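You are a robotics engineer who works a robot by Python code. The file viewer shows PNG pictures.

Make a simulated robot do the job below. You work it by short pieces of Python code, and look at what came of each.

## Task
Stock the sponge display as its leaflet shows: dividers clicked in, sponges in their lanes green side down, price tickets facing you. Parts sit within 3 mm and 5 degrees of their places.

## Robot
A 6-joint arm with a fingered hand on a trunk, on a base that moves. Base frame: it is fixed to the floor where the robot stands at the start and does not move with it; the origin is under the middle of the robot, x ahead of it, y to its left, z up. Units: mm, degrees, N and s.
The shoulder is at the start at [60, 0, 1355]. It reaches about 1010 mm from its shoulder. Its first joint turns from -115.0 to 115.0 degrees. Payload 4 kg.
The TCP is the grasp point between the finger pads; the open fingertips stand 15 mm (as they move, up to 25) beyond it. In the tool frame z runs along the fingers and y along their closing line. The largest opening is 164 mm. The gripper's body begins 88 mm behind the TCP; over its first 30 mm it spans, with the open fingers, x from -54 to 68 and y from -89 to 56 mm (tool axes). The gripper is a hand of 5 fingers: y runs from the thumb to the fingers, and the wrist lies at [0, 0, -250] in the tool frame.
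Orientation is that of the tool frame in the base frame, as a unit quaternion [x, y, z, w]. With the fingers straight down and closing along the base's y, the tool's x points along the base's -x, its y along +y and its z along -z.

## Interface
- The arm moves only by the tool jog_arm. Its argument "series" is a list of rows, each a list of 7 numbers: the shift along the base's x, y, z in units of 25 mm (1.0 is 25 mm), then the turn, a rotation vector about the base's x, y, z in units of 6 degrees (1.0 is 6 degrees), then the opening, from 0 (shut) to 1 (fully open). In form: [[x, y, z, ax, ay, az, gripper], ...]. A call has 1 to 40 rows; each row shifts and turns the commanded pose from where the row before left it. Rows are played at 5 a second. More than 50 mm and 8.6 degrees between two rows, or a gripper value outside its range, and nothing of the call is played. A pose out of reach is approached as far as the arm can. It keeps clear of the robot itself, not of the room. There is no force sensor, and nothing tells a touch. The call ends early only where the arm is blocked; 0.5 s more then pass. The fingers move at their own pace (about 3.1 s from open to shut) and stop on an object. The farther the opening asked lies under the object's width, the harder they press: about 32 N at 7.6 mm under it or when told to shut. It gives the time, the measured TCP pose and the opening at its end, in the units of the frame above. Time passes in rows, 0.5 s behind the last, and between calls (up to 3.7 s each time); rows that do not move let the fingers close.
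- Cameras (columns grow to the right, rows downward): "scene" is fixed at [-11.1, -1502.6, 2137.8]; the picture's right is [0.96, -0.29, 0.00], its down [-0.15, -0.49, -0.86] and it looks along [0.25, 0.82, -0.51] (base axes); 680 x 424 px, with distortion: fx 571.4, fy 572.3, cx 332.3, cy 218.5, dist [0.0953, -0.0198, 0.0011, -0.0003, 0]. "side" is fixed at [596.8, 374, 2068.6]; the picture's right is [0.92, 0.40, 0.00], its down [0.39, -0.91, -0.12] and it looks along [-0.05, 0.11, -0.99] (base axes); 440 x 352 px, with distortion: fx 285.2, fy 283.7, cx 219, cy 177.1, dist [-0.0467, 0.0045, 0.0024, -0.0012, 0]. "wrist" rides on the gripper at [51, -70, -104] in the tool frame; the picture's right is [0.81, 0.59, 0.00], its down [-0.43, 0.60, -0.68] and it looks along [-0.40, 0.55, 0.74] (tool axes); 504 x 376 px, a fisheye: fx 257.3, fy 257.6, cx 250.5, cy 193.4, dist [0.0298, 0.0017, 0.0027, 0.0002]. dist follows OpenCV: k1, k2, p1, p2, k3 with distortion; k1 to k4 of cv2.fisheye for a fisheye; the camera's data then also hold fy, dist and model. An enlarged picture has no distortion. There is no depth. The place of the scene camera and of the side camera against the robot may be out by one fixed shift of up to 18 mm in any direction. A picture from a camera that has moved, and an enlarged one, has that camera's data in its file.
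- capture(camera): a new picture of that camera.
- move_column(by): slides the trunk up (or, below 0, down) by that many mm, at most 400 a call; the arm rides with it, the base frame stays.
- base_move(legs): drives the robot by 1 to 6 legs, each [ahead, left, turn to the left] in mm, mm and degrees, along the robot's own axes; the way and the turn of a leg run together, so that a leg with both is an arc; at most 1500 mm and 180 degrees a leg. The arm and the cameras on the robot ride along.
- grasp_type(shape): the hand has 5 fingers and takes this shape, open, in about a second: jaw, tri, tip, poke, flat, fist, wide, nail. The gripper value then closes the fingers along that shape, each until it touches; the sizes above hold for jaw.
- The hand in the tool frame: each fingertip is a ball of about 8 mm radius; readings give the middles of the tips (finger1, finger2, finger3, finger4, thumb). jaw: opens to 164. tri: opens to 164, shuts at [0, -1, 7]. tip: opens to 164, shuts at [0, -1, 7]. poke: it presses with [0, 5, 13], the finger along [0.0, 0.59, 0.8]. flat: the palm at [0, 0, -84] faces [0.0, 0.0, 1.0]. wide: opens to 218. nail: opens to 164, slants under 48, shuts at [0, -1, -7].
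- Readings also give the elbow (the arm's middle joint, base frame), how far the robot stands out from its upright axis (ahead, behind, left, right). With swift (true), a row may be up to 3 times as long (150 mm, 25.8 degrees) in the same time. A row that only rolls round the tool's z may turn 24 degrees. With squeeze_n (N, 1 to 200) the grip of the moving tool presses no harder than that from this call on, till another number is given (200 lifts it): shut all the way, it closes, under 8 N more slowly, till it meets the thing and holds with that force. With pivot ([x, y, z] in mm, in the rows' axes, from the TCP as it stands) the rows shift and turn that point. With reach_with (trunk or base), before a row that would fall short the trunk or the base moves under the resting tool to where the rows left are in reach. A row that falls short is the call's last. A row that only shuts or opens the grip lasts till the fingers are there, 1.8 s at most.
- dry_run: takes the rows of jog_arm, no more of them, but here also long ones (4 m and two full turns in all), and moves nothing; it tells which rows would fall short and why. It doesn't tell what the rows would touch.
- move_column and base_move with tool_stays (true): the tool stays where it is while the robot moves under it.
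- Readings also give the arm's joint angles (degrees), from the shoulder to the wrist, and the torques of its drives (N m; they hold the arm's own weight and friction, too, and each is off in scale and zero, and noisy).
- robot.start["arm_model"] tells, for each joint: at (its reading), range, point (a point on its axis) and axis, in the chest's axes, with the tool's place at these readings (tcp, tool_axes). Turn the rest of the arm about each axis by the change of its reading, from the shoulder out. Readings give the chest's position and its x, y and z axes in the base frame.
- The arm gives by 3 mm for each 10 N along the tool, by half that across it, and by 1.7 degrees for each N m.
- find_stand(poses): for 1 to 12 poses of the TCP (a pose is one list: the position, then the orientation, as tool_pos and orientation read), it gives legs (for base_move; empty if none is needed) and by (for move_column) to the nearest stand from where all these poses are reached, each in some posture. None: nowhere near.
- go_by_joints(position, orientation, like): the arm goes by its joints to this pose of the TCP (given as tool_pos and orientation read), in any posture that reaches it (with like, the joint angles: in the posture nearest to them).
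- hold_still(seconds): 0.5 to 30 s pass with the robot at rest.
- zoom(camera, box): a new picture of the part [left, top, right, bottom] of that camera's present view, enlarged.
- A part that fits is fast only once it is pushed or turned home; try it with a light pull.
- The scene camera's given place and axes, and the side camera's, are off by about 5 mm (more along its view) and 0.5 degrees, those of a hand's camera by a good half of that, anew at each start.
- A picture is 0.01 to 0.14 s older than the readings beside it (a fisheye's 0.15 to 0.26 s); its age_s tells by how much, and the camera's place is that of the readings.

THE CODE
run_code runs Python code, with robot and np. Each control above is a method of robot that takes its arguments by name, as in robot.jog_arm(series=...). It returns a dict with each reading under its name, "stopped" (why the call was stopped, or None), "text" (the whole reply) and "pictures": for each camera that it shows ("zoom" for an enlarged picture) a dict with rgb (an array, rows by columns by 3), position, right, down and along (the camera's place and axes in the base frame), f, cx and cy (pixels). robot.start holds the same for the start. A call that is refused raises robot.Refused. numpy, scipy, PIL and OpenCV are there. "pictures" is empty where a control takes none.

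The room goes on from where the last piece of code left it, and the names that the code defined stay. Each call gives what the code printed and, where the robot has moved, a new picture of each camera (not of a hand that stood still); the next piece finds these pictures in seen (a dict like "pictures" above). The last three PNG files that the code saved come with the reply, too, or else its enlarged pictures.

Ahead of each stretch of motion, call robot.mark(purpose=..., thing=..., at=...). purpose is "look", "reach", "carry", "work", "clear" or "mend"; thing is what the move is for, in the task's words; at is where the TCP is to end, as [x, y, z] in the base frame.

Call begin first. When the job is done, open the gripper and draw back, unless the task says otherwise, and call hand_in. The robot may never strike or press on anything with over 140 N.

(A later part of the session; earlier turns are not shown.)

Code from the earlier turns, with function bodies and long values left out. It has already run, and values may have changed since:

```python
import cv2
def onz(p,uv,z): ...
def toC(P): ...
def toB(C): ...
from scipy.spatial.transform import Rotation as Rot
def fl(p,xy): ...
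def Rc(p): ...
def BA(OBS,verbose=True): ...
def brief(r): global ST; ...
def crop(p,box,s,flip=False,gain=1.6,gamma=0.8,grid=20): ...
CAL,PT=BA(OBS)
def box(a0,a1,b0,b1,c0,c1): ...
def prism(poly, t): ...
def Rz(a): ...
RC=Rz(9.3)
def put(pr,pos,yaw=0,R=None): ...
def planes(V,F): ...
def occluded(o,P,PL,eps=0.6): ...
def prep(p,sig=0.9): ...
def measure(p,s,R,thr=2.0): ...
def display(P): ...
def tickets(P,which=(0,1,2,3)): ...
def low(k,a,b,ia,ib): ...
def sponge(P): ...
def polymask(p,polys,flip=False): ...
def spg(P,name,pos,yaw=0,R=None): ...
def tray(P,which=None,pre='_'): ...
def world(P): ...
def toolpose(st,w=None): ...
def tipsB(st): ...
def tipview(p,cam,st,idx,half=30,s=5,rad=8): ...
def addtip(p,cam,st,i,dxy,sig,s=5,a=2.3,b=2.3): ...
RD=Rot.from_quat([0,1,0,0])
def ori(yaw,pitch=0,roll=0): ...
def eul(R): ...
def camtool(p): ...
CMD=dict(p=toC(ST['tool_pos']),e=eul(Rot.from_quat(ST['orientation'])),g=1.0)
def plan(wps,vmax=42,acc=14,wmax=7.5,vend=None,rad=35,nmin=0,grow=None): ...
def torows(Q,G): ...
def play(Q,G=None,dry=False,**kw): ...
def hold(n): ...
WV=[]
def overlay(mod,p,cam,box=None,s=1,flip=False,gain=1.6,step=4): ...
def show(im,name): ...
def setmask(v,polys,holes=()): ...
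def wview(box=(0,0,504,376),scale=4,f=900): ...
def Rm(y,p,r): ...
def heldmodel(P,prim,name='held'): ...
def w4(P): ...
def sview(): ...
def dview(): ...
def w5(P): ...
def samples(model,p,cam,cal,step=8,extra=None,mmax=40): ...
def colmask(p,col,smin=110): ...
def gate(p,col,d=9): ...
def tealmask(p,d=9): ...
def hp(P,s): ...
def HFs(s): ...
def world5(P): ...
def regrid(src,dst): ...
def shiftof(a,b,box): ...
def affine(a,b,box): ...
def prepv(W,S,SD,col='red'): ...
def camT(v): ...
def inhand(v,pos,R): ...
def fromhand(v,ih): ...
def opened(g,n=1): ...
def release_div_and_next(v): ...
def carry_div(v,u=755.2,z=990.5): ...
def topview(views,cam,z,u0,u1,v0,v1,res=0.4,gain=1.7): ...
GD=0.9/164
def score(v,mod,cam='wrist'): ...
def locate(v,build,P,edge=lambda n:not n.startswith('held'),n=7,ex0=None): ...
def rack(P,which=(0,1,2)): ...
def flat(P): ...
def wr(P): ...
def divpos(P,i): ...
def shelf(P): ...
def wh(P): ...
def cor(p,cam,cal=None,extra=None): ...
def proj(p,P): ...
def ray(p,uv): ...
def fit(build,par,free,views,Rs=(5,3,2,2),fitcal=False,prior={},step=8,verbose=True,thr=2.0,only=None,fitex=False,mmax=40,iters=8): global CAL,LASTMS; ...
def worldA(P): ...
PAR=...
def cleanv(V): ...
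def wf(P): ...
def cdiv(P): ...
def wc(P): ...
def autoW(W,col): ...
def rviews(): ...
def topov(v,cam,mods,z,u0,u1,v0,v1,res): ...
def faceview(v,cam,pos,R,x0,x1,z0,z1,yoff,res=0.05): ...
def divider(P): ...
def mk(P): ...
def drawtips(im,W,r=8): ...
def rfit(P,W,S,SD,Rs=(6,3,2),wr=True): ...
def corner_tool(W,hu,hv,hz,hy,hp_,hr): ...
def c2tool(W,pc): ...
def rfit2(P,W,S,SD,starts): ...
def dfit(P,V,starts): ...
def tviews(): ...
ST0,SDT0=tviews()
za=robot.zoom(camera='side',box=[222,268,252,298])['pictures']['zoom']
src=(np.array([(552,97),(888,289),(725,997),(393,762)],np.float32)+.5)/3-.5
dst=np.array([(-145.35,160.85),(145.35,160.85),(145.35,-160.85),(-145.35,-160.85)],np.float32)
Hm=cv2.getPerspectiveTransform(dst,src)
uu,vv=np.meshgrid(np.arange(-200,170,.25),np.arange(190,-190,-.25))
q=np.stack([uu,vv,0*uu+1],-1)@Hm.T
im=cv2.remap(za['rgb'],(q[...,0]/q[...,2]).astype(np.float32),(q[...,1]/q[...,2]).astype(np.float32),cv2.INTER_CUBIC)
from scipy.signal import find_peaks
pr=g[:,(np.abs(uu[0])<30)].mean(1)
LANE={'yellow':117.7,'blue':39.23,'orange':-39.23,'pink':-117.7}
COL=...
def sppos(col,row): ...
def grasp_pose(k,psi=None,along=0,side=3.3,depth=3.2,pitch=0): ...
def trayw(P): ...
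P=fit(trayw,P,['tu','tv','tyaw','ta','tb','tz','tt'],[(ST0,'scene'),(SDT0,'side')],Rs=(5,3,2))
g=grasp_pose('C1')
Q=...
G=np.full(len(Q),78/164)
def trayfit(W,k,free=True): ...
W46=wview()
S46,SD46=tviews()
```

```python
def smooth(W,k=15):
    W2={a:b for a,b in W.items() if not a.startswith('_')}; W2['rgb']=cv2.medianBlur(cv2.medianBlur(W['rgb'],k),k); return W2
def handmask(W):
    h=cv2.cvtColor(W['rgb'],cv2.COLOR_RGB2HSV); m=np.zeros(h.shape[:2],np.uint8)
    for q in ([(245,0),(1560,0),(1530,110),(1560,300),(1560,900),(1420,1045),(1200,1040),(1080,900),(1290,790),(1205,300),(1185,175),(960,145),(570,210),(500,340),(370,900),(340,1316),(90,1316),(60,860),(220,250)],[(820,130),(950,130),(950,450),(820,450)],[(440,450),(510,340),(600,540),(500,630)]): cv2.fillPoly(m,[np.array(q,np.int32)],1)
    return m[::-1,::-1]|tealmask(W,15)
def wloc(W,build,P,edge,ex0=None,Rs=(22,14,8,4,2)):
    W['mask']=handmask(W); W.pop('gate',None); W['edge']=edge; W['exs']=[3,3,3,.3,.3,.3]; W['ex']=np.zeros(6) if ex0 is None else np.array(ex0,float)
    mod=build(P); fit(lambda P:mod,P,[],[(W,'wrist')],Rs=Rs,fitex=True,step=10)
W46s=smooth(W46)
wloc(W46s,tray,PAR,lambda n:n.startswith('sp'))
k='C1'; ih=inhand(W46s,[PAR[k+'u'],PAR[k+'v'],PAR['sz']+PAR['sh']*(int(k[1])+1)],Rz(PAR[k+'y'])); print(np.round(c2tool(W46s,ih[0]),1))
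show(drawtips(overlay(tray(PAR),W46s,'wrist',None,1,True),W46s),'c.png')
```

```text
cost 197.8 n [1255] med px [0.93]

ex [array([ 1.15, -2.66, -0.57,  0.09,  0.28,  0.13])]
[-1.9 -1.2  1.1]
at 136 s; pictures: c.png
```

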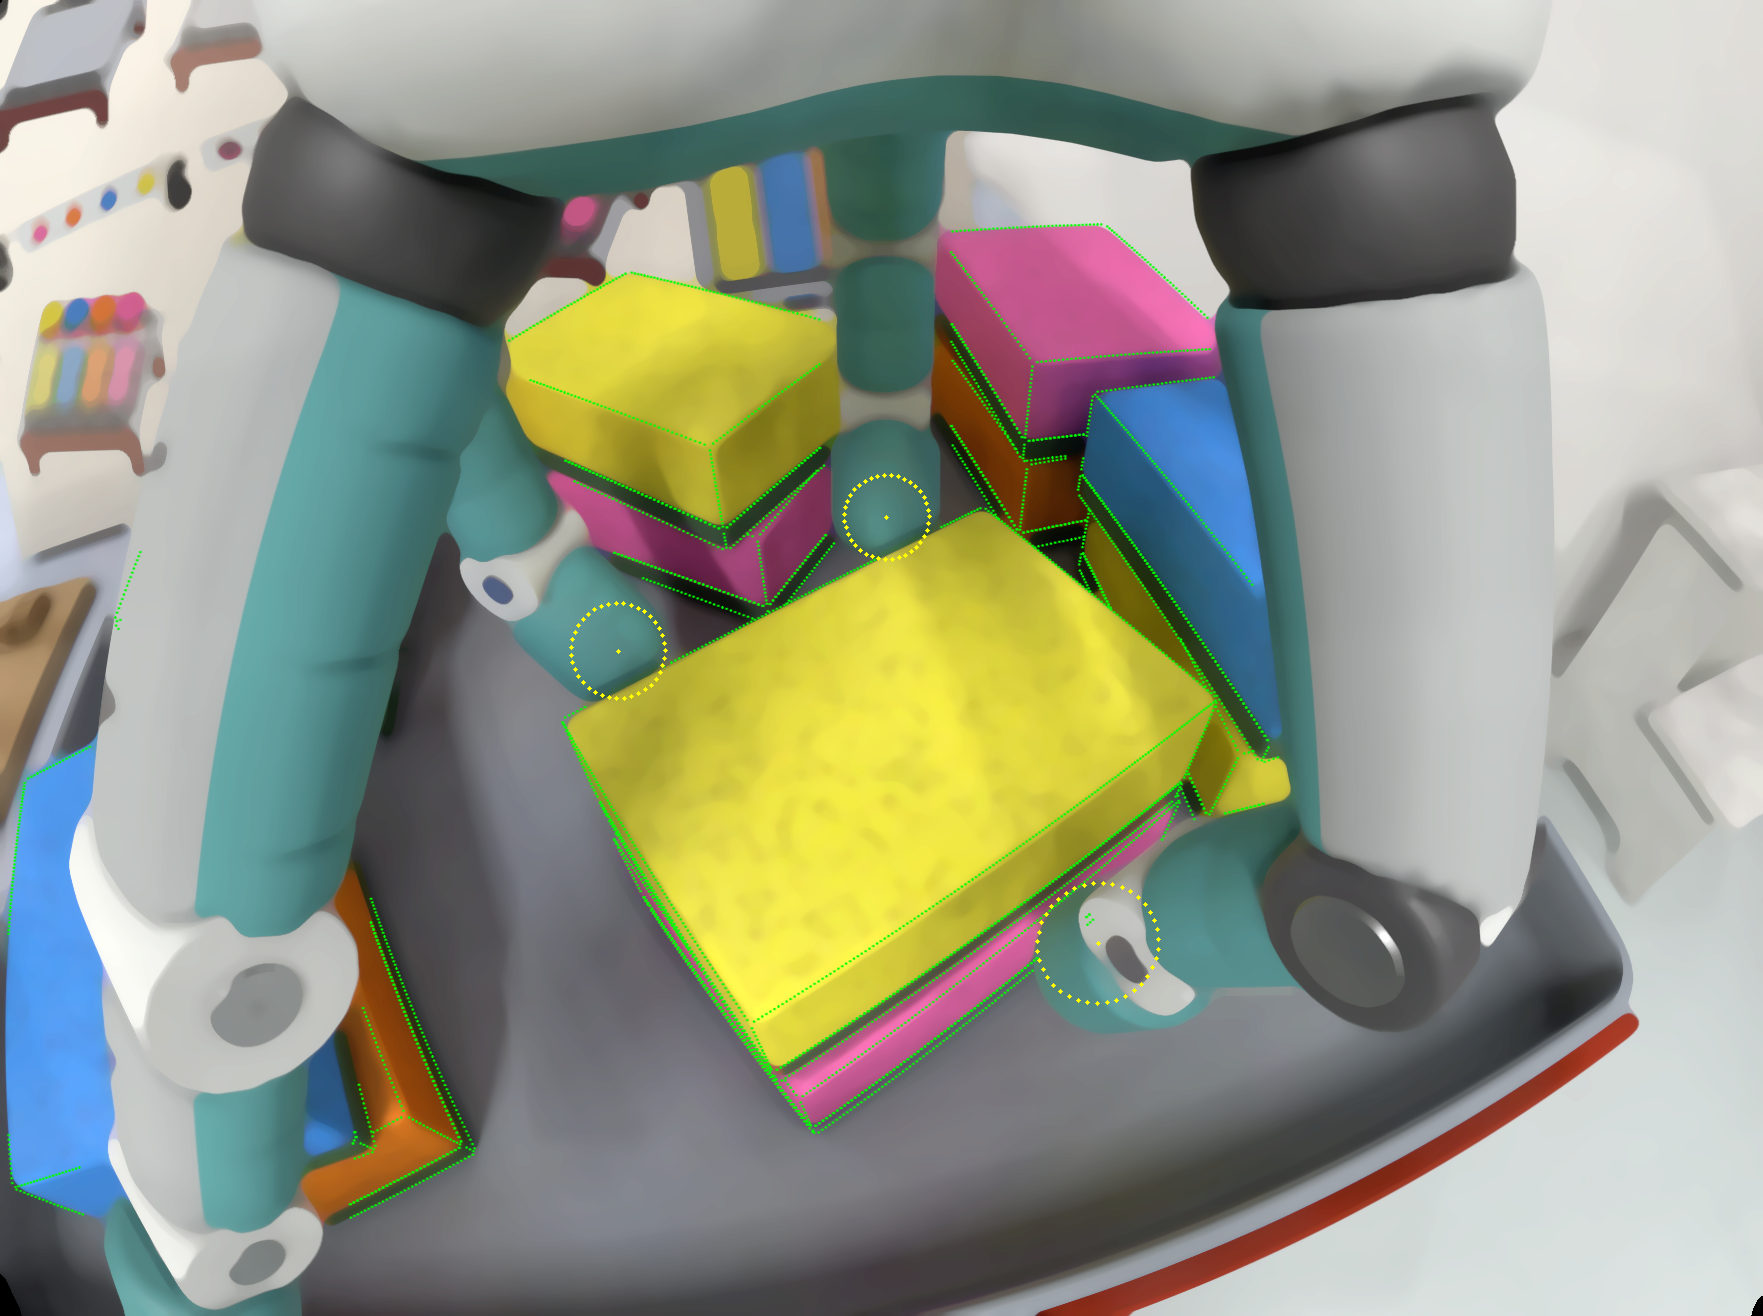

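```python
def drawtips(im,W,r=8):
    q=cor(W,'wrist',CAL,None); h,w=W['rgb'].shape[:2]
    for c in tipsB(W['st'])[[1,2,4]]:
        a=c-q['position']; a/=np.linalg.norm(a); e1=np.cross(a,[0,0,1.]); e1/=np.linalg.norm(e1); e2=np.cross(a,e1)
        t=np.linspace(0,2*np.pi,40); pts=np.vstack([c,c+r*(np.cos(t)[:,None]*e1+np.sin(t)[:,None]*e2)])
        for x,y in np.array([w-1,h-1])-proj(q,pts)[0]: cv2.circle(im,(int(x),int(y)),2,(255,0,0),-1)
    return im
p=CMD['p']+Rz(CMD['e'][0])@[0,1.0,1.0]
Q=np.array([np.r_[p,CMD['e']]]*3)
r=play(Q,62/164,squeeze_n=6)
W47=smooth(wview()); wloc(W47,tray,PAR,lambda n:n.startswith('sp') and not n.startswith('spC1'),ex0=W46s['ex'],Rs=(8,4,2))
P=fit(tray,dict(PAR),['C1u','C1v','C1y'],[(dict(W47,edge=lambda n:n.startswith('spC1')),'wrist')],Rs=(8,4,2))
ih=inhand(W47,[P['C1u'],P['C1v'],PAR['sz']+2*PAR['sh']],Rz(P['C1y'])); print(np.round(c2tool(W47,ih[0]),1),[PAR['C1'+a] for a in 'uvy'])
show(drawtips(overlay(tray(P),W47,'wrist',None,1,True),W47),'c.png')
```

```text
t 137.4 stop None C [548.4  33.6 869.2] rot(cart zyx) [-68.38, 0.04, -0.16] open 64.9
 tips [[111.4, -36.4, -10.9], [24.0, 33.8, 5.2], [-24.0, 32.3, 5.7], [-112.9, -36.1, -10.9], [0.0, -40.0, 6.7]]
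 j [40.4, 50.5, 0.0, 92.7, -0.2, 36.8, -70.9] tq [0.05, -26.33, 0.25, -8.09, 0.03, -0.03, -0.32] chest [40.6, 489.7, 1225.0]
 rows 3 cmd [548.2  35.5 869.2] [-68.46, 0.0, 0.0] meas-cmd [ 0.3 -1.9  0. ]
cost 154.3 n [889] med px [1.04]

ex [array([ 2.41, -2.95, -0.61,  0.02,  0.23,  0.23])]
cost 33.2 n [264] med px [0.81]
C1u=545.02(0.08), C1v=34.23(0.04), C1y=111.55(0.10)
[-2.1 -2.6  2.7] [np.float64(544.1571388097182), np.float64(33.96678688959952), np.float64(111.54112746650009)]
at 137 s; pictures: scene, wrist, side, c.png
```

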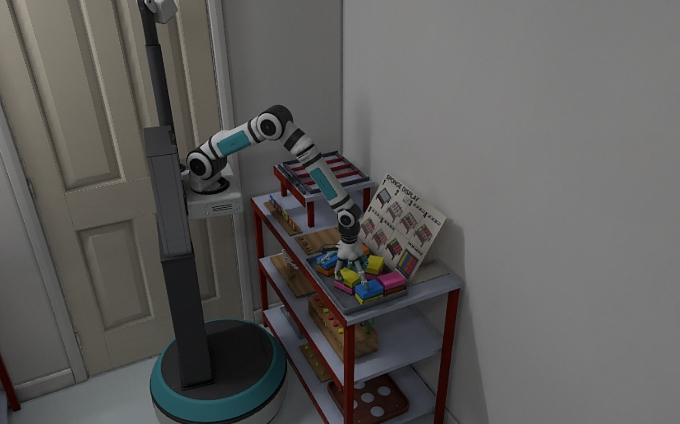

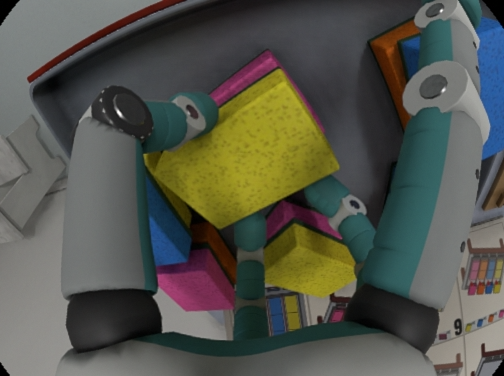

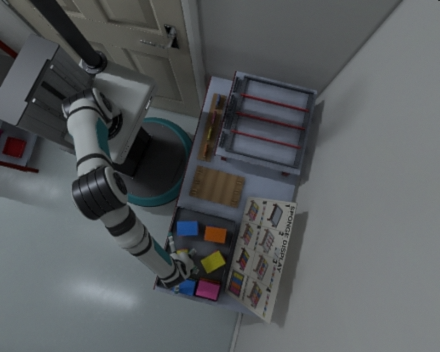

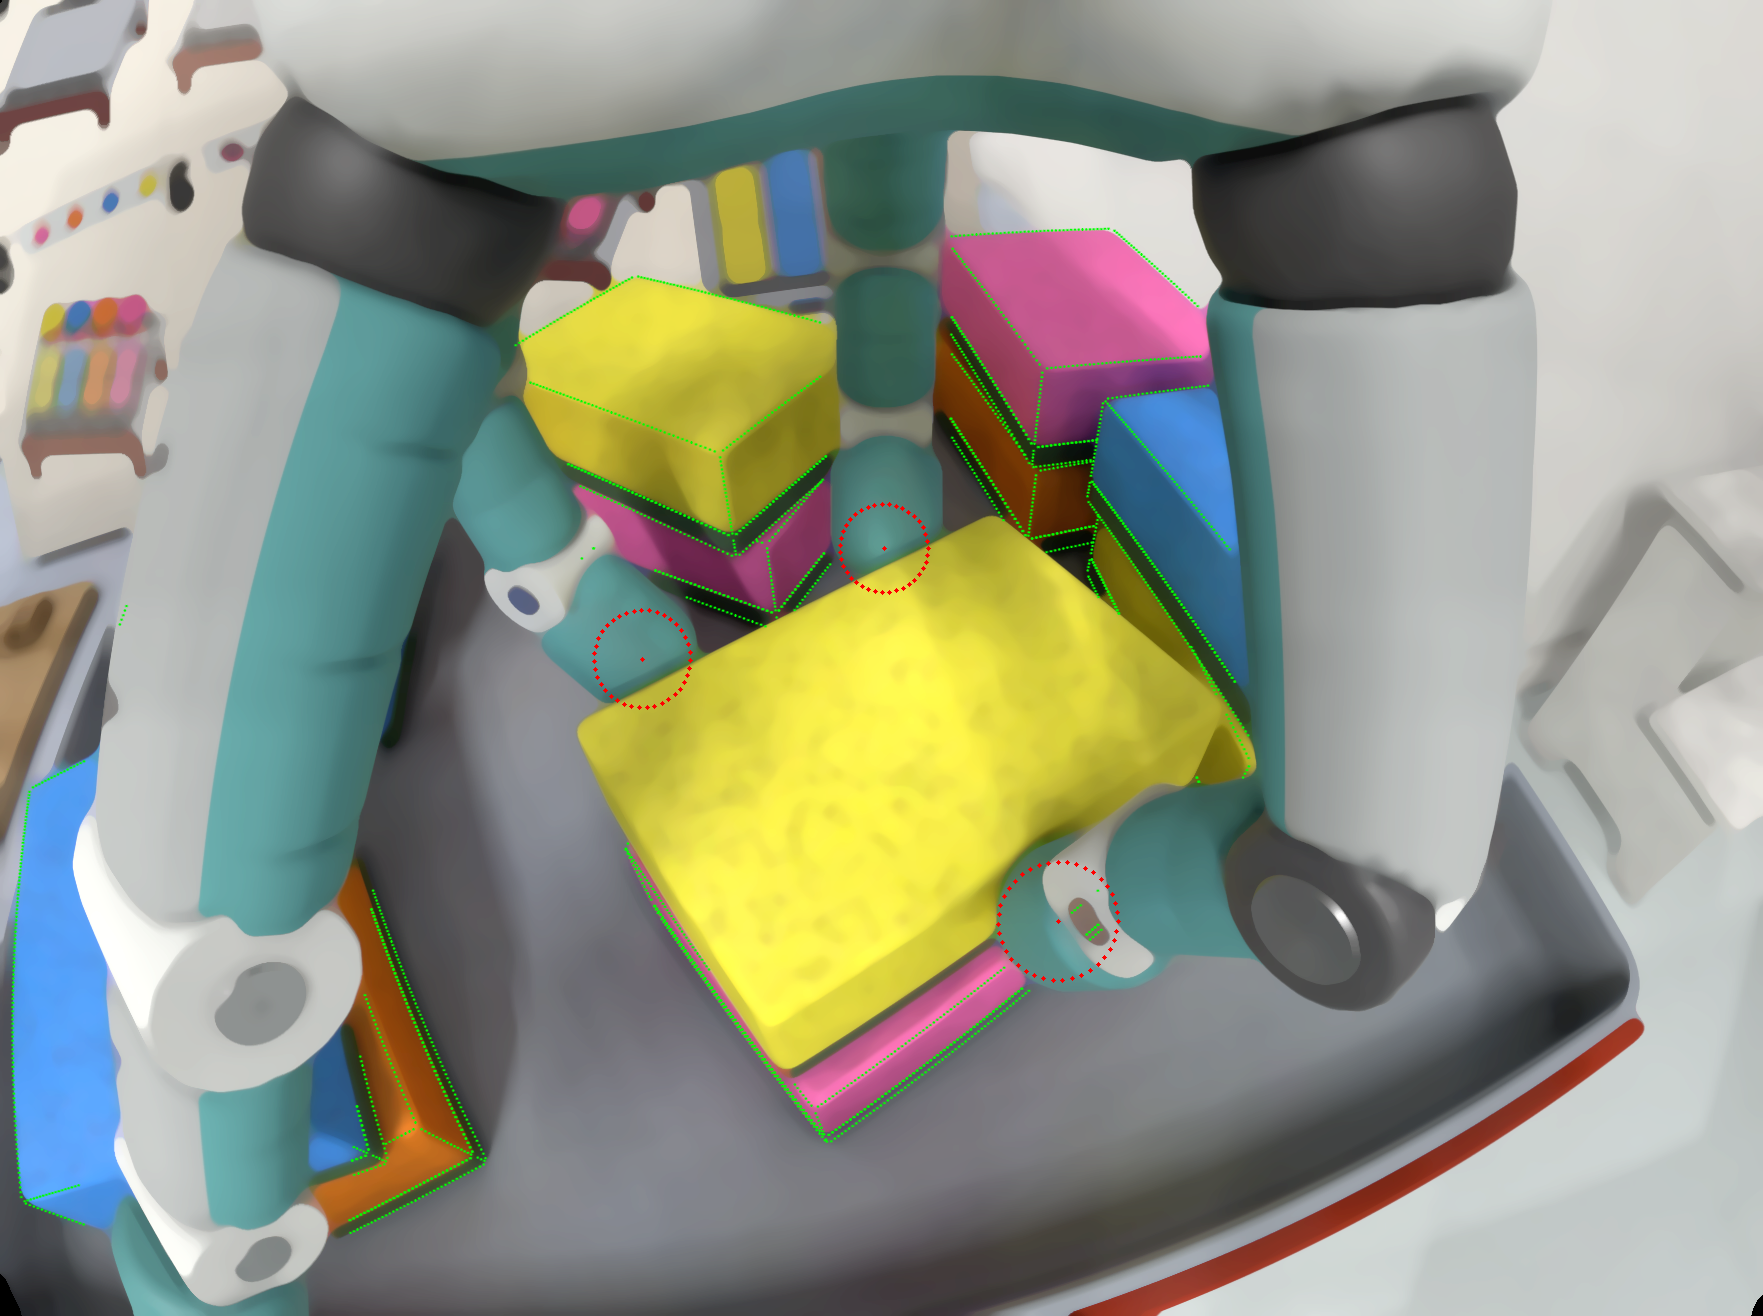

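```python
robot.mark(purpose='carry',thing='yellow sponge',at=toB(sppos('yellow',0)+[0,3,34]).tolist())
p=CMD['p'].copy(); e=CMD['e'].copy()
Q=np.array([np.r_[p+[0,0,dz],e] for dz in (0,2,8,17,26,31)])
r=play(Q)
def hs(P,name='held'):
    pos,R=hp(P,'_'); m=spg(P,name,np.array(pos)-R@[0,0,P['sh']],0,R); return m
def handfit(W,ih0=(-2,-3,2.7),Rs=(14,8,4,2),show_=True):
    """held sponge in the tool frame from the wrist picture alone"""
    W['mask']=handmask(W); W['edge']=lambda n:True; ex=W.pop('ex',None); W.pop('gate',None)
    p,R=toolpose(W['st']); c=toC(p+R@np.array(ih0,float)); e=Rot.from_matrix(RC.T@R@RD.inv().as_matrix()).as_euler('ZYX',degrees=True)
    P=dict(PAR); P.update(zip(HFs('_'),np.r_[c,e]))
    P=fit(hs,P,HFs('_'),[(W,'wrist')],Rs=Rs,verbose=False,step=10)
    pos,Rs_=hp(P,'_'); t=R.T@(toB(np.array(pos))-p); Rr=(RC.T@R@RD.inv().as_matrix()).T@Rs_
    print('in hand: top centre',np.round(t,1).tolist(),'ypr',np.round(Rot.from_matrix(Rr).as_euler('ZYX',degrees=True),2).tolist())
    if show_: show(drawtips(overlay(hs(P),W,'wrist',None,1,True),W)[350:1200,400:1400],'c.png')
    W['ih']=inhand(W,pos,Rs_); W['iht']=(t,Rr)
    if ex is not None: W['ex']=ex
    return P
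W48=smooth(wview()); P=handfit(W48)
```

```text
t 139.1 stop None C [548.9  33.5 898.8] rot(cart zyx) [-68.38, 0.04, -0.16] open 60.0
 tips [[105.8, -35.3, -5.8], [22.4, 30.7, 6.8], [-21.9, 30.6, 6.2], [-106.0, -35.6, -4.8], [0.2, -37.3, 5.8]]
 j [40.4, 46.8, 0.0, 93.8, -0.2, 39.3, -70.9] tq [0.29, -25.63, 0.05, -8.78, 0.07, 0.0, -0.42] chest [40.5, 489.7, 1225.0]
 rows 6 cmd [548.2  35.5 900.2] [-68.46, 0.0, 0.0] meas-cmd [ 0.8 -2.  -1.4]
in hand: top centre [0.1, -0.7, 3.0] ypr [-0.76, -2.9, -1.3]
at 139 s; pictures: scene, wrist, side, c.png
```

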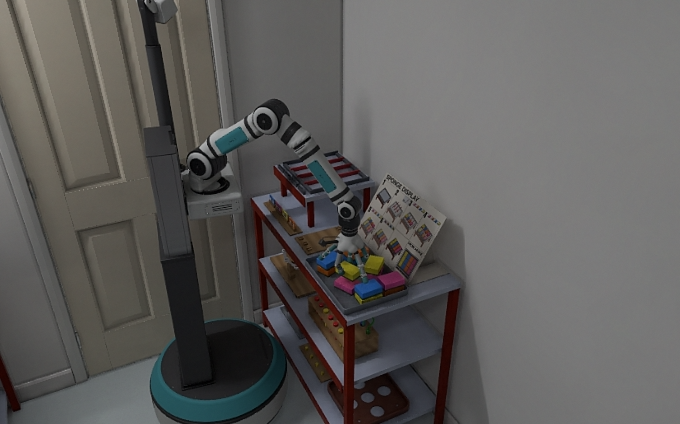

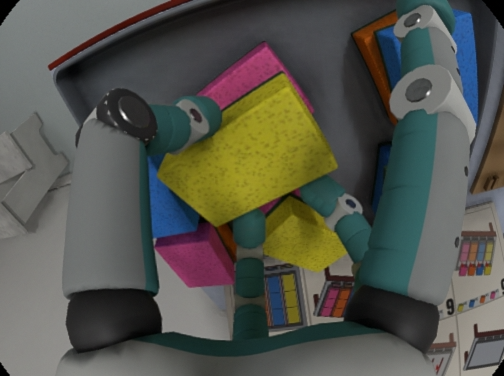

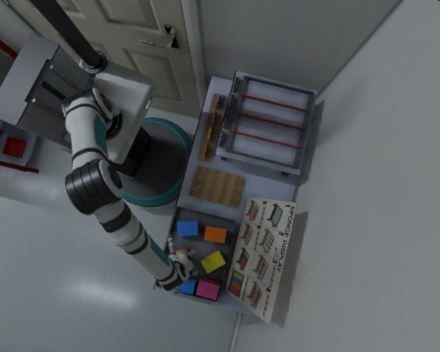

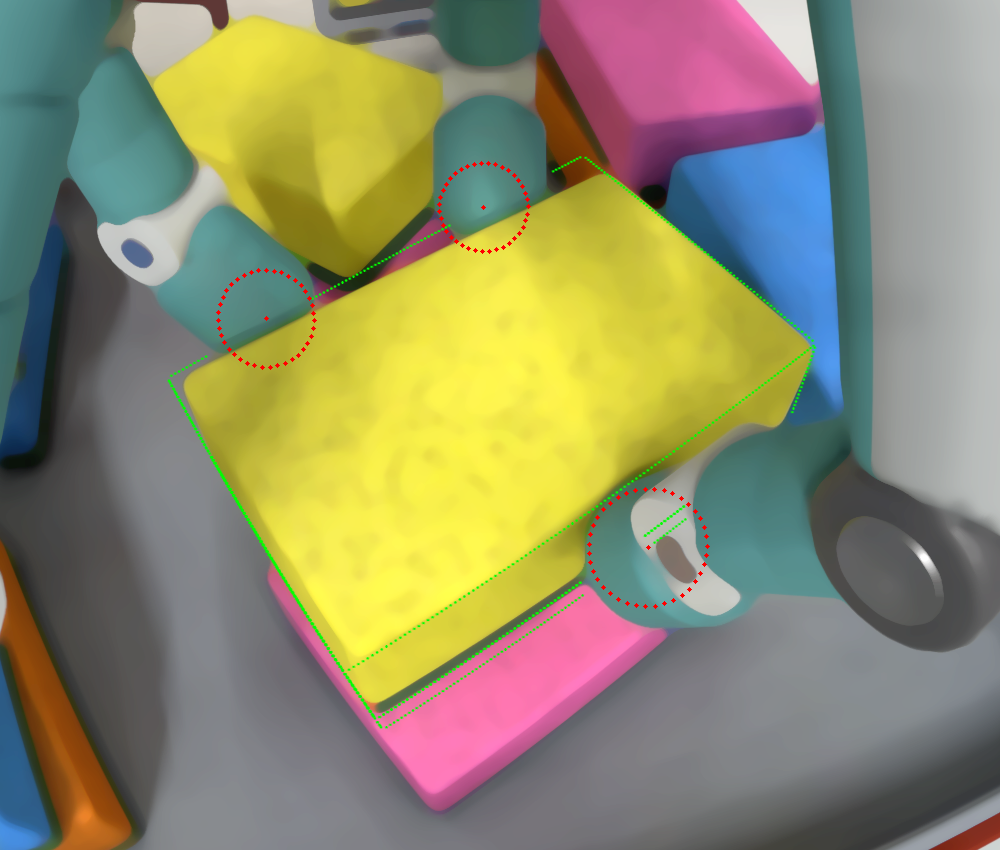

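```python
def hs(P,name='held'):
    pos,R=hp(P,'_'); return spg(dict(P,sW=P.get('hW',P['sW'])),name,np.array(pos)-R@[0,0,P['sh']],0,R)
def handfit(W,ih0=(-2,-3,2.7),w0=26.5,Rs=(14,8,4,2),show_=True):
    W['mask']=handmask(W); W['edge']=lambda n:True; ex=W.pop('ex',None); W.pop('gate',None)
    p,R=toolpose(W['st']); c=toC(p+R@np.array(ih0,float)); Rh=RC.T@R@RD.inv().as_matrix(); e=Rot.from_matrix(Rh).as_euler('ZYX',degrees=True)
    P=dict(PAR); P.update(zip(HFs('_'),np.r_[c,e])); P['hW']=w0
    P=fit(hs,P,['hu_','hv_','hy_','hW'],[(W,'wrist')],Rs=Rs[:2],verbose=False,step=10)
    P=fit(hs,P,HFs('_')+['hW'],[(W,'wrist')],Rs=Rs[1:],verbose=False,step=10)
    pos,Rs_=hp(P,'_'); t=R.T@(toB(np.array(pos))-p); Rr=Rh.T@Rs_
    print('in hand: top centre',np.round(t,1).tolist(),'ypr',np.round(Rot.from_matrix(Rr).as_euler('ZYX',degrees=True),2).tolist(),'width %.1f'%(2*P['hW']))
    if show_: show(drawtips(overlay(hs(P),W,'wrist',None,1,True),W)[350:1200,400:1400],'c.png')
    W['ih']=inhand(W,pos,Rs_); W['iht']=(t,Rr)
    if ex is not None: W['ex']=ex
    return P
P=handfit(W48)
show(crop(WV[-1],(400,350,1400,1200),1.4,True,1.3,grid=0),'a.png')
z=robot.zoom(camera='scene',box=[322,245,382,295]); show(np.clip(255*(z['pictures']['zoom']['rgb']*1.6/255).clip(0,1)**0.8,0,255).astype(np.uint8),'b.png')
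```

```text
in hand: top centre [-1.2, -3.4, 1.8] ypr [-0.64, 0.89, -1.27] width 53.4
at 139 s; pictures: c.png, a.png, b.png
```

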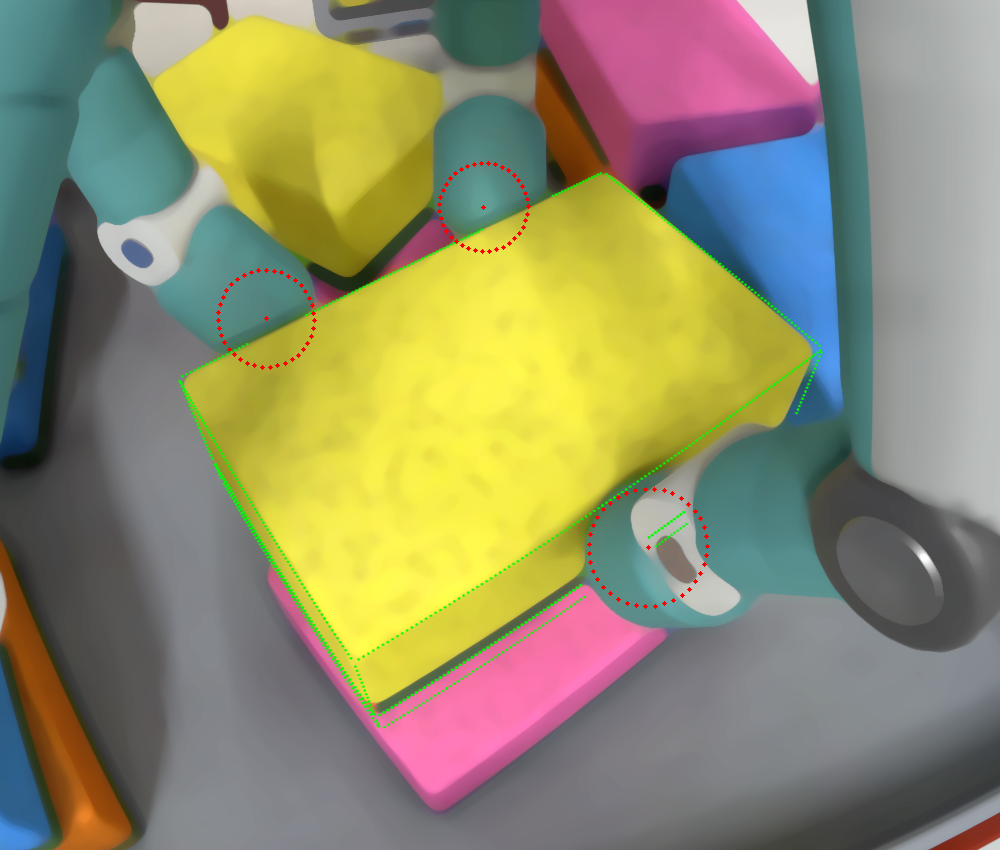

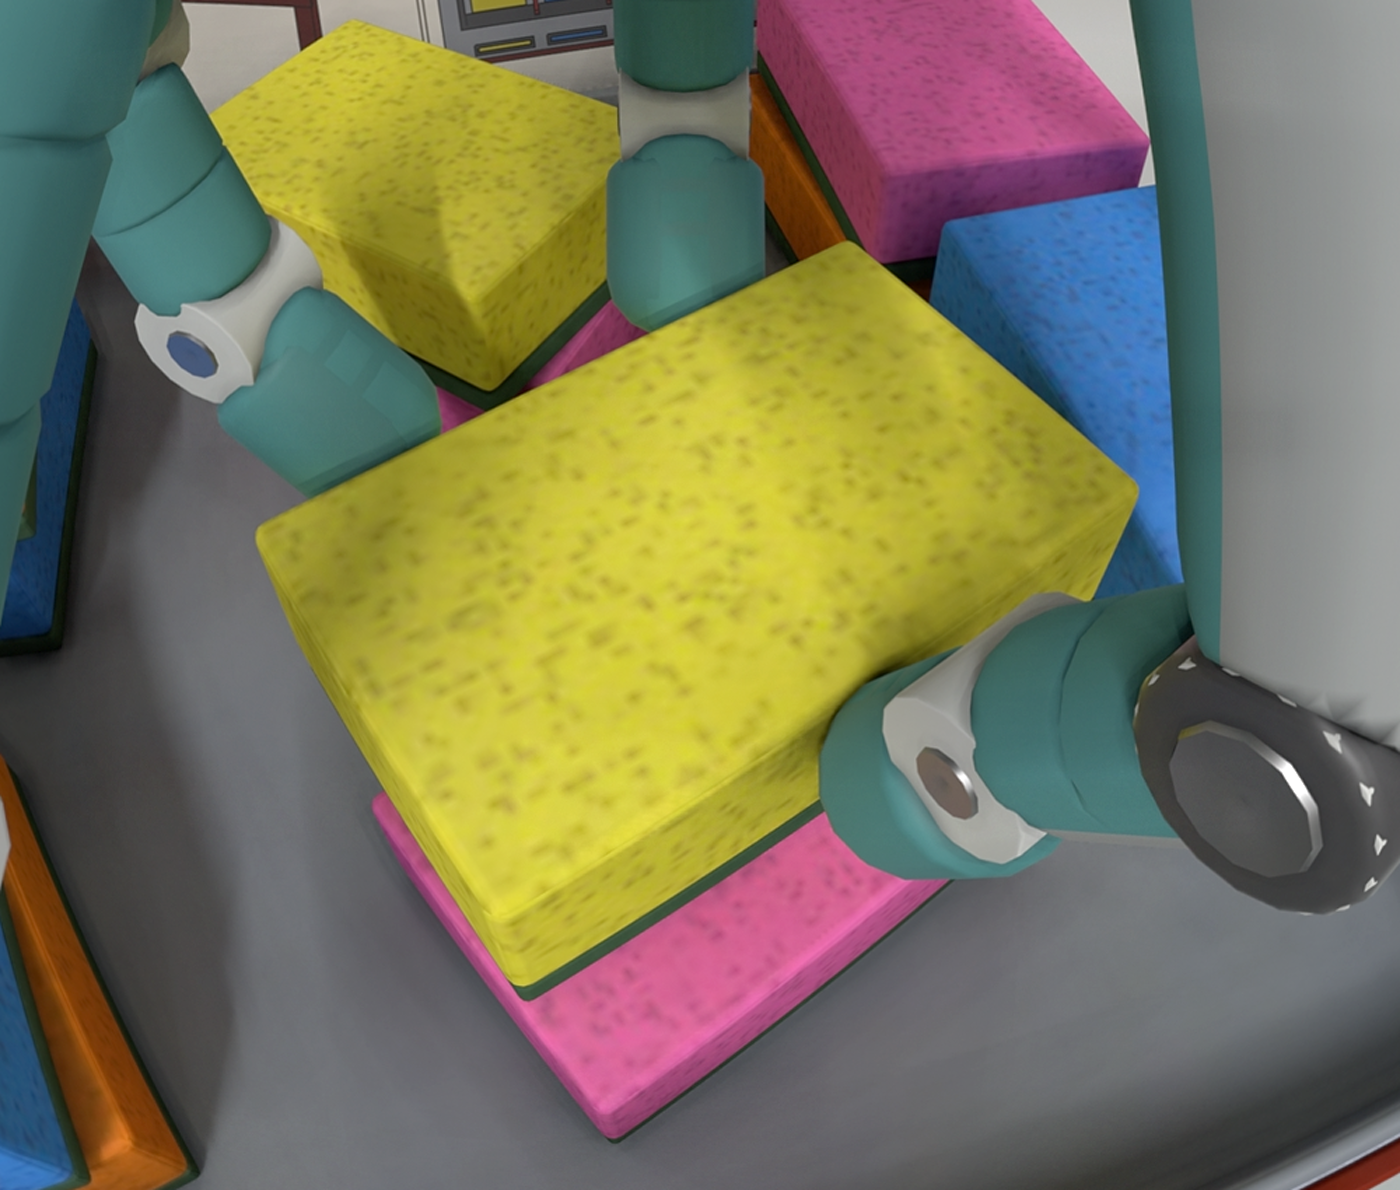

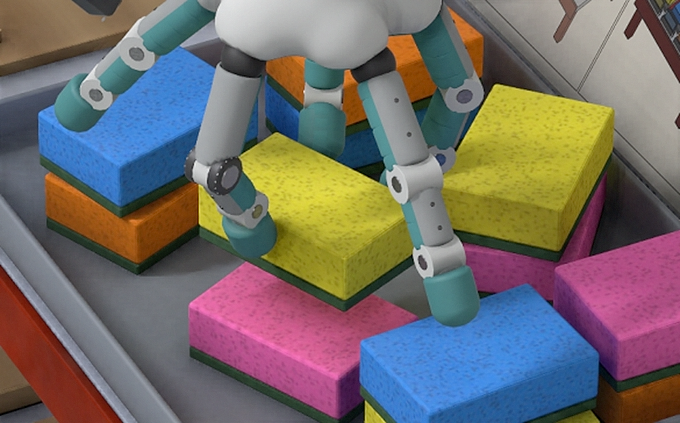

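```python
OFF=np.array([0.3,1.5,0.3])
def tcp_for(col,row,zb,ih=(-1.5,-3.3,2.0),yaw=0,pitch=0):
    c=sppos(col,row)+[0,0,zb+PAR['sh']]; R=Rm(yaw,pitch,0)@np.diag([-1,1,-1.])
    return np.r_[c-R@np.array(ih)+OFF,yaw,pitch,0]
def carry_plan(h,lift=30,zc=1042):
    p,e=CMD['p'],CMD['e']; f=lambda t:e+(h[3:]-e)*t
    w=[np.r_[p+[0,0,lift],e]] if lift else []
    vm=min(400,max(p[1]+150,330)); t=(vm-p[1])/(h[1]-p[1]); um=min(p[0]+(h[0]-p[0])*t,735)
    w+=[np.r_[um,vm,zc-4,f(min(1,t*1.25))],np.r_[h[0],h[1],zc,h[3:]],h]
    return plan(w,vmax=42,acc=11,vend=6,rad=([25] if lift else [])+[110,24])
h=tcp_for('yellow',0,15.5,yaw=0.2); print(h)
Q=carry_plan(h,lift=0); print(np.round(Q,1))
r=play(Q)
W49=smooth(wview()); S49,SD49=sview(),dview()
P=handfit(W49)
```

```text
[ 668.7  785.9 1008.1    0.2    0.     0. ]
[[ 549.4   43.   903.7  -67.6    0.     0. ]
 [ 552.    59.8  911.5  -65.7    0.     0. ]
 [ 556.2   85.8  923.7  -62.7    0.     0. ]
 [ 561.8  120.4  939.9  -58.8    0.     0. ]
 [ 567.6  156.8  956.9  -54.6    0.     0. ]
 [ 573.5  193.3  974.   -50.4    0.     0. ]
 [ 579.4  229.8  991.1  -46.2    0.     0. ]
 [ 585.3  266.8 1006.8  -42.1    0.     0. ]
 [ 591.4  304.9 1019.6  -38.2    0.     0. ]
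 [ 597.7  344.  1029.1  -34.4    0.     0. ]
 [ 604.1  383.6 1035.4  -30.9    0.     0. ]
 [ 610.5  423.7 1038.5  -27.6    0.     0. ]
 [ 617.   463.8 1039.2  -24.5    0.     0. ]
 [ 623.4  504.  1039.5  -21.4    0.     0. ]
 [ 629.9  544.2 1039.9  -18.3    0.     0. ]
 [ 636.3  584.3 1040.2  -15.3    0.     0. ]
 [ 642.8  624.5 1040.6  -12.2    0.     0. ]
 [ 649.2  664.7 1040.9   -9.1    0.     0. ]
 [ 655.3  702.4 1041.3   -6.2    0.     0. ]
 [ 660.4  734.5 1041.5   -3.7    0.     0. ]
 [ 664.7  761.1 1041.8   -1.7    0.     0. ]
 [ 667.9  781.1 1036.8   -0.2    0.     0. ]
 [ 668.7  785.9 1022.5    0.2    0.     0. ]
 [ 668.7  785.9 1012.5    0.2    0.     0. ]
 [ 668.7  785.9 1008.1    0.2    0.     0. ]]
t 145.1 stop None C [ 669.2  783.2 1008.2] rot(cart zyx) [-0.12, -0.01, 0.11] open 59.5
 tips [[110.1, -35.0, -8.2], [22.4, 30.7, 6.8], [-21.9, 30.6, 6.2], [-107.6, -34.3, -6.3], [0.2, -37.3, 5.8]]
 j [-41.6, 37.0, 0.0, 92.1, 0.2, 50.8, -57.5] tq [0.16, -25.02, 0.33, -9.71, 0.1, -0.13, -0.39] chest [42.0, 493.2, 1225.0]
 rows 25 cmd [ 668.7  785.9 1008.1] [0.2, 0.0, 0.0] meas-cmd [ 0.5 -2.7  0.1]
in hand: top centre [-0.5, -0.7, 3.2] ypr [-0.26, -3.21, 1.59] width 55.1
at 145 s; pictures: scene, wrist, side, c.png
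```

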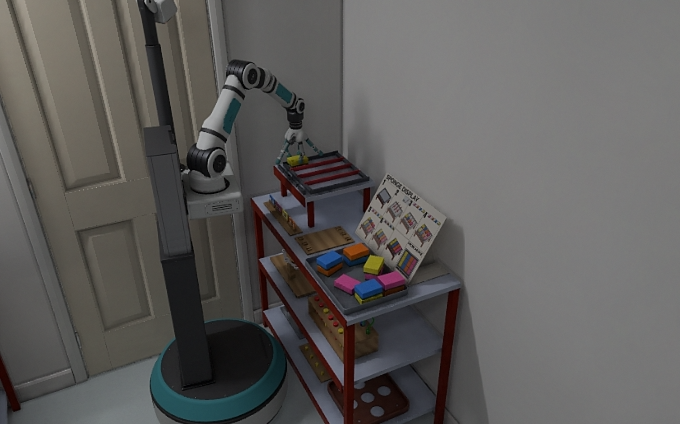

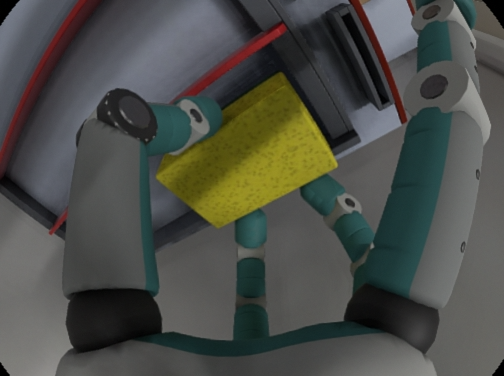

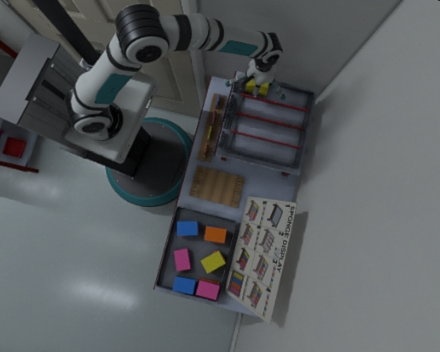

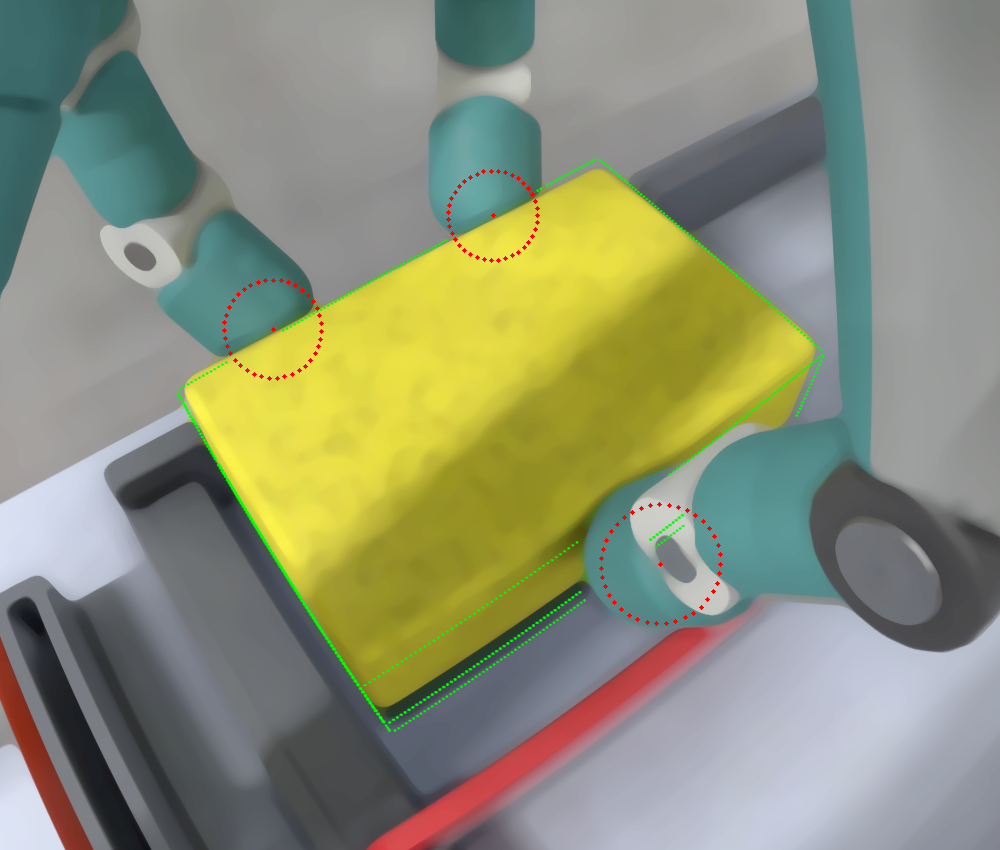

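```python
ONSHELF={}
def stock(P):
    m=shelf(P)
    for k in ONSHELF: m.update(spg(P,'sp'+k,(P[k+'U'],P[k+'V'],P['dz']+P.get('dsz',0)),P[k+'Y']))
    return m
def whs(P):
    m=stock(P); m.update(hs(P)); return m
def sfit(P,W,S,SD,col,pics=True,wr=True):
    for p in (S,SD):
        p.pop('gate',None); p['edge']=lambda n:n.startswith('held'); p['mask']=tealmask(p,7)
    V=[(S,'scene'),(SD,'side')]; P=dict(P)
    P=fit(whs,P,['hu_','hv_','hz_'],V,Rs=(6,4),verbose=False,step=5)
    P=fit(whs,P,HFs('_')+['hW'],V,Rs=(3,2,2),step=5,prior={'hW':(26.7,.6),'hp_':(P['hp_'],1),'hr_':(P['hr_'],1)})
    if wr:
        wloc(W,whs,P,lambda n:not n.startswith('held'),Rs=(14,8,4,2))
        W['edge']=lambda n:True
        P2=fit(whs,P,HFs('_')+['hW'],[(W,'wrist')]+V,Rs=(4,3,2),step=6,fitex=True)
    m=whs(P); c=np.array([P['hu_'],P['hv_'],P['hz_']-10]); ims=[]
    for p,cam in V:
        x,y=proj(cor(p,cam,CAL),toB(c)[None])[0][0].astype(int); x=int(np.clip(x,110,p['rgb'].shape[1]-110)); y=int(np.clip(y,80,p['rgb'].shape[0]-80))
        ims.append(overlay(m,p,cam,(x-110,y-80,x+110,y+80),4))
    if pics:
        show(np.hstack(ims),'a.png'); show(overlay(m,W,'wrist',(250,250,1550,1316),1,True)[::1,::1],'c.png')
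    return P
import inspect; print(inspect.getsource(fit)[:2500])
```

```text
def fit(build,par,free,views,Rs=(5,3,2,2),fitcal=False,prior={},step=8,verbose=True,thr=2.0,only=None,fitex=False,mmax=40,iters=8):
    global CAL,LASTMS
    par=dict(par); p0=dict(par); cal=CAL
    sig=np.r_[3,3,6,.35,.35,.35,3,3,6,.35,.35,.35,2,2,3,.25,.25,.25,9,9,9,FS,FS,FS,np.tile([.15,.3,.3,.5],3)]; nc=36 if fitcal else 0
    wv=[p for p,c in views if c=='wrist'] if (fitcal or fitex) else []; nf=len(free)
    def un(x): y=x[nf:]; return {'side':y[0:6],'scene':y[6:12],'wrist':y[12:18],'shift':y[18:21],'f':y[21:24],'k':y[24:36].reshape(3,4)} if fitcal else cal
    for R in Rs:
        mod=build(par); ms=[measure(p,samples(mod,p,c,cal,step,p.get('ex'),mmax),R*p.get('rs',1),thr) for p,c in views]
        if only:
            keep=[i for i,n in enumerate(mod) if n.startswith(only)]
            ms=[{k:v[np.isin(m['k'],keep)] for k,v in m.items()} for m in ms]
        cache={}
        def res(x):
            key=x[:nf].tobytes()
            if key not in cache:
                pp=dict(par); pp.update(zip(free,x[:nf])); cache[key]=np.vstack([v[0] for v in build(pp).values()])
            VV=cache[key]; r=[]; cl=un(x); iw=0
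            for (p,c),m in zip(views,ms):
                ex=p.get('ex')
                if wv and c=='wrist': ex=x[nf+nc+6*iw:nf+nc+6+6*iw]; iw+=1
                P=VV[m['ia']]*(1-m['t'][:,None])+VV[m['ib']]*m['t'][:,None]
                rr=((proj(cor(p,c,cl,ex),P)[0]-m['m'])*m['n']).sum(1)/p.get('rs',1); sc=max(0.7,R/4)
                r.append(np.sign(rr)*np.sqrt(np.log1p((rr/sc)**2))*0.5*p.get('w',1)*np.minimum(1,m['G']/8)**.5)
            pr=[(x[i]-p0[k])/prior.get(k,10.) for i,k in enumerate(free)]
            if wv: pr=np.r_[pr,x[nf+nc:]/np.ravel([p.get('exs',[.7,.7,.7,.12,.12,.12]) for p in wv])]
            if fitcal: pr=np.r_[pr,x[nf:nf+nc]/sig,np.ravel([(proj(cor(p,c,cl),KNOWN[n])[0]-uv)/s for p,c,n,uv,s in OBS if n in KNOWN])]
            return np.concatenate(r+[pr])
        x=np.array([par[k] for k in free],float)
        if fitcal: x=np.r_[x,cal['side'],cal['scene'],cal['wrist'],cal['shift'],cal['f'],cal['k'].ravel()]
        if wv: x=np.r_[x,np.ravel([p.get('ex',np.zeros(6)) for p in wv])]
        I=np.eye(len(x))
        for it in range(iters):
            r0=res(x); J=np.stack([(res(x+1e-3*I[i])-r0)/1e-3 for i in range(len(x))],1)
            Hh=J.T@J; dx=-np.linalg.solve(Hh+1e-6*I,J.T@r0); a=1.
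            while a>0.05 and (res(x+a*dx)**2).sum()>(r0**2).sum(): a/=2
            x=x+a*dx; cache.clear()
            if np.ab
at 145 s; pictures: none, as the robot has not moved
```

```python
def hstart(col,row,zb):
    P=dict(PAR); c=sppos(col,row)+[0,0,zb+PAR['sh']]; P.update(zip(HFs('_'),np.r_[c,0,0,0])); P['hW']=26.7; return P
P=sfit(hstart('yellow',0,15.5),W49,S49,SD49,'yellow'); print('target',sppos('yellow',0))
```

```text
code41:54: RuntimeWarning: invalid value encountered in divide
  pr=[(x[i]-p0[k])/prior.get(k,10.) for i,k in enumerate(free)]
Traceback (most recent call last):
  File "code105", line 3, in <module>
    P=sfit(hstart('yellow',0,15.5),W49,S49,SD49,'yellow'); print('target',sppos('yellow',0))
  File "code104", line 13, in sfit
    P=fit(whs,P,HFs('_')+['hW'],V,Rs=(3,2,2),step=5,prior={'hW':(26.7,.6),'hp_':(P['hp_'],1),'hr_':(P['hr_'],1)})
  File "code41", line 63, in fit
    r0=res(x); J=np.stack([(res(x+1e-3*I[i])-r0)/1e-3 for i in range(len(x))],1)
  File "code41", line 57, in res
    return np.concatenate(r+[pr])
           ~~~~~~~~~~~~~~^^^^^^^^
ValueError: setting an array element with a sequence. The requested array has an inhomogeneous shape after 1 dimensions. The detected shape was (7,) + inhomogeneous part.
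at 145 s; pictures: none, as the robot has not moved
```

```python
def sfit(P,W,S,SD,col,pics=True,wr=True):
    for p in (S,SD):
        p.pop('gate',None); p['edge']=lambda n:n.startswith('held'); p['mask']=tealmask(p,7)
    V=[(S,'scene'),(SD,'side')]; P=dict(P)
    P=fit(whs,P,['hu_','hv_','hz_'],V,Rs=(6,4),verbose=False,step=5)
    P=fit(whs,P,HFs('_')+['hW'],V,Rs=(3,2,2),step=5,prior={'hW':.6,'hp_':1,'hr_':1})
    if wr:
        wloc(W,whs,P,lambda n:not n.startswith('held'),Rs=(14,8,4,2))
        W['edge']=lambda n:True
        P2=fit(whs,P,HFs('_')+['hW'],[(W,'wrist')]+V,Rs=(4,3,2),step=6,fitex=True)
    m=whs(P); c=np.array([P['hu_'],P['hv_'],P['hz_']-10]); ims=[]
    for p,cam in V:
        x,y=proj(cor(p,cam,CAL),toB(c)[None])[0][0].astype(int); x=int(np.clip(x,110,p['rgb'].shape[1]-110)); y=int(np.clip(y,80,p['rgb'].shape[0]-80))
        ims.append(overlay(m,p,cam,(x-110,y-80,x+110,y+80),4))
    if pics:
        show(np.hstack(ims),'a.png')
        if wr: show(overlay(m,W,'wrist',(250,250,1550,1316),1,True),'c.png')
    return P
P=sfit(hstart('yellow',0,15.5),W49,S49,SD49,'yellow'); print('target',sppos('yellow',0))
```

```text
cost 25.8 n [136, 139] med px [0.25, 0.33]
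hu_=671.65(0.19), hv_=783.91(0.44), hz_=1005.32(0.26), hy_=-0.13(0.32), hp_=-0.57(0.39), hr_=0.71(0.47), hW=26.55(0.33)
cost 36.7 n [467] med px [0.48]

ex [array([ 0.24,  2.06,  0.93, -0.05,  0.06,  0.12])]
cost 140.6 n [1211, 139, 137] med px [0.54, 0.33, 0.27]
hu_=671.48(0.07), hv_=784.24(0.12), hz_=1006.07(0.13), hy_=-0.30(0.09), hp_=-0.92(0.13), hr_=1.25(0.21), hW=27.39(0.05)
ex [array([ 0.44,  1.92,  1.03, -0.06,  0.02,  0.09])]
target [669.9 781.1 961.3]
at 145 s; pictures: a.png, c.png
```

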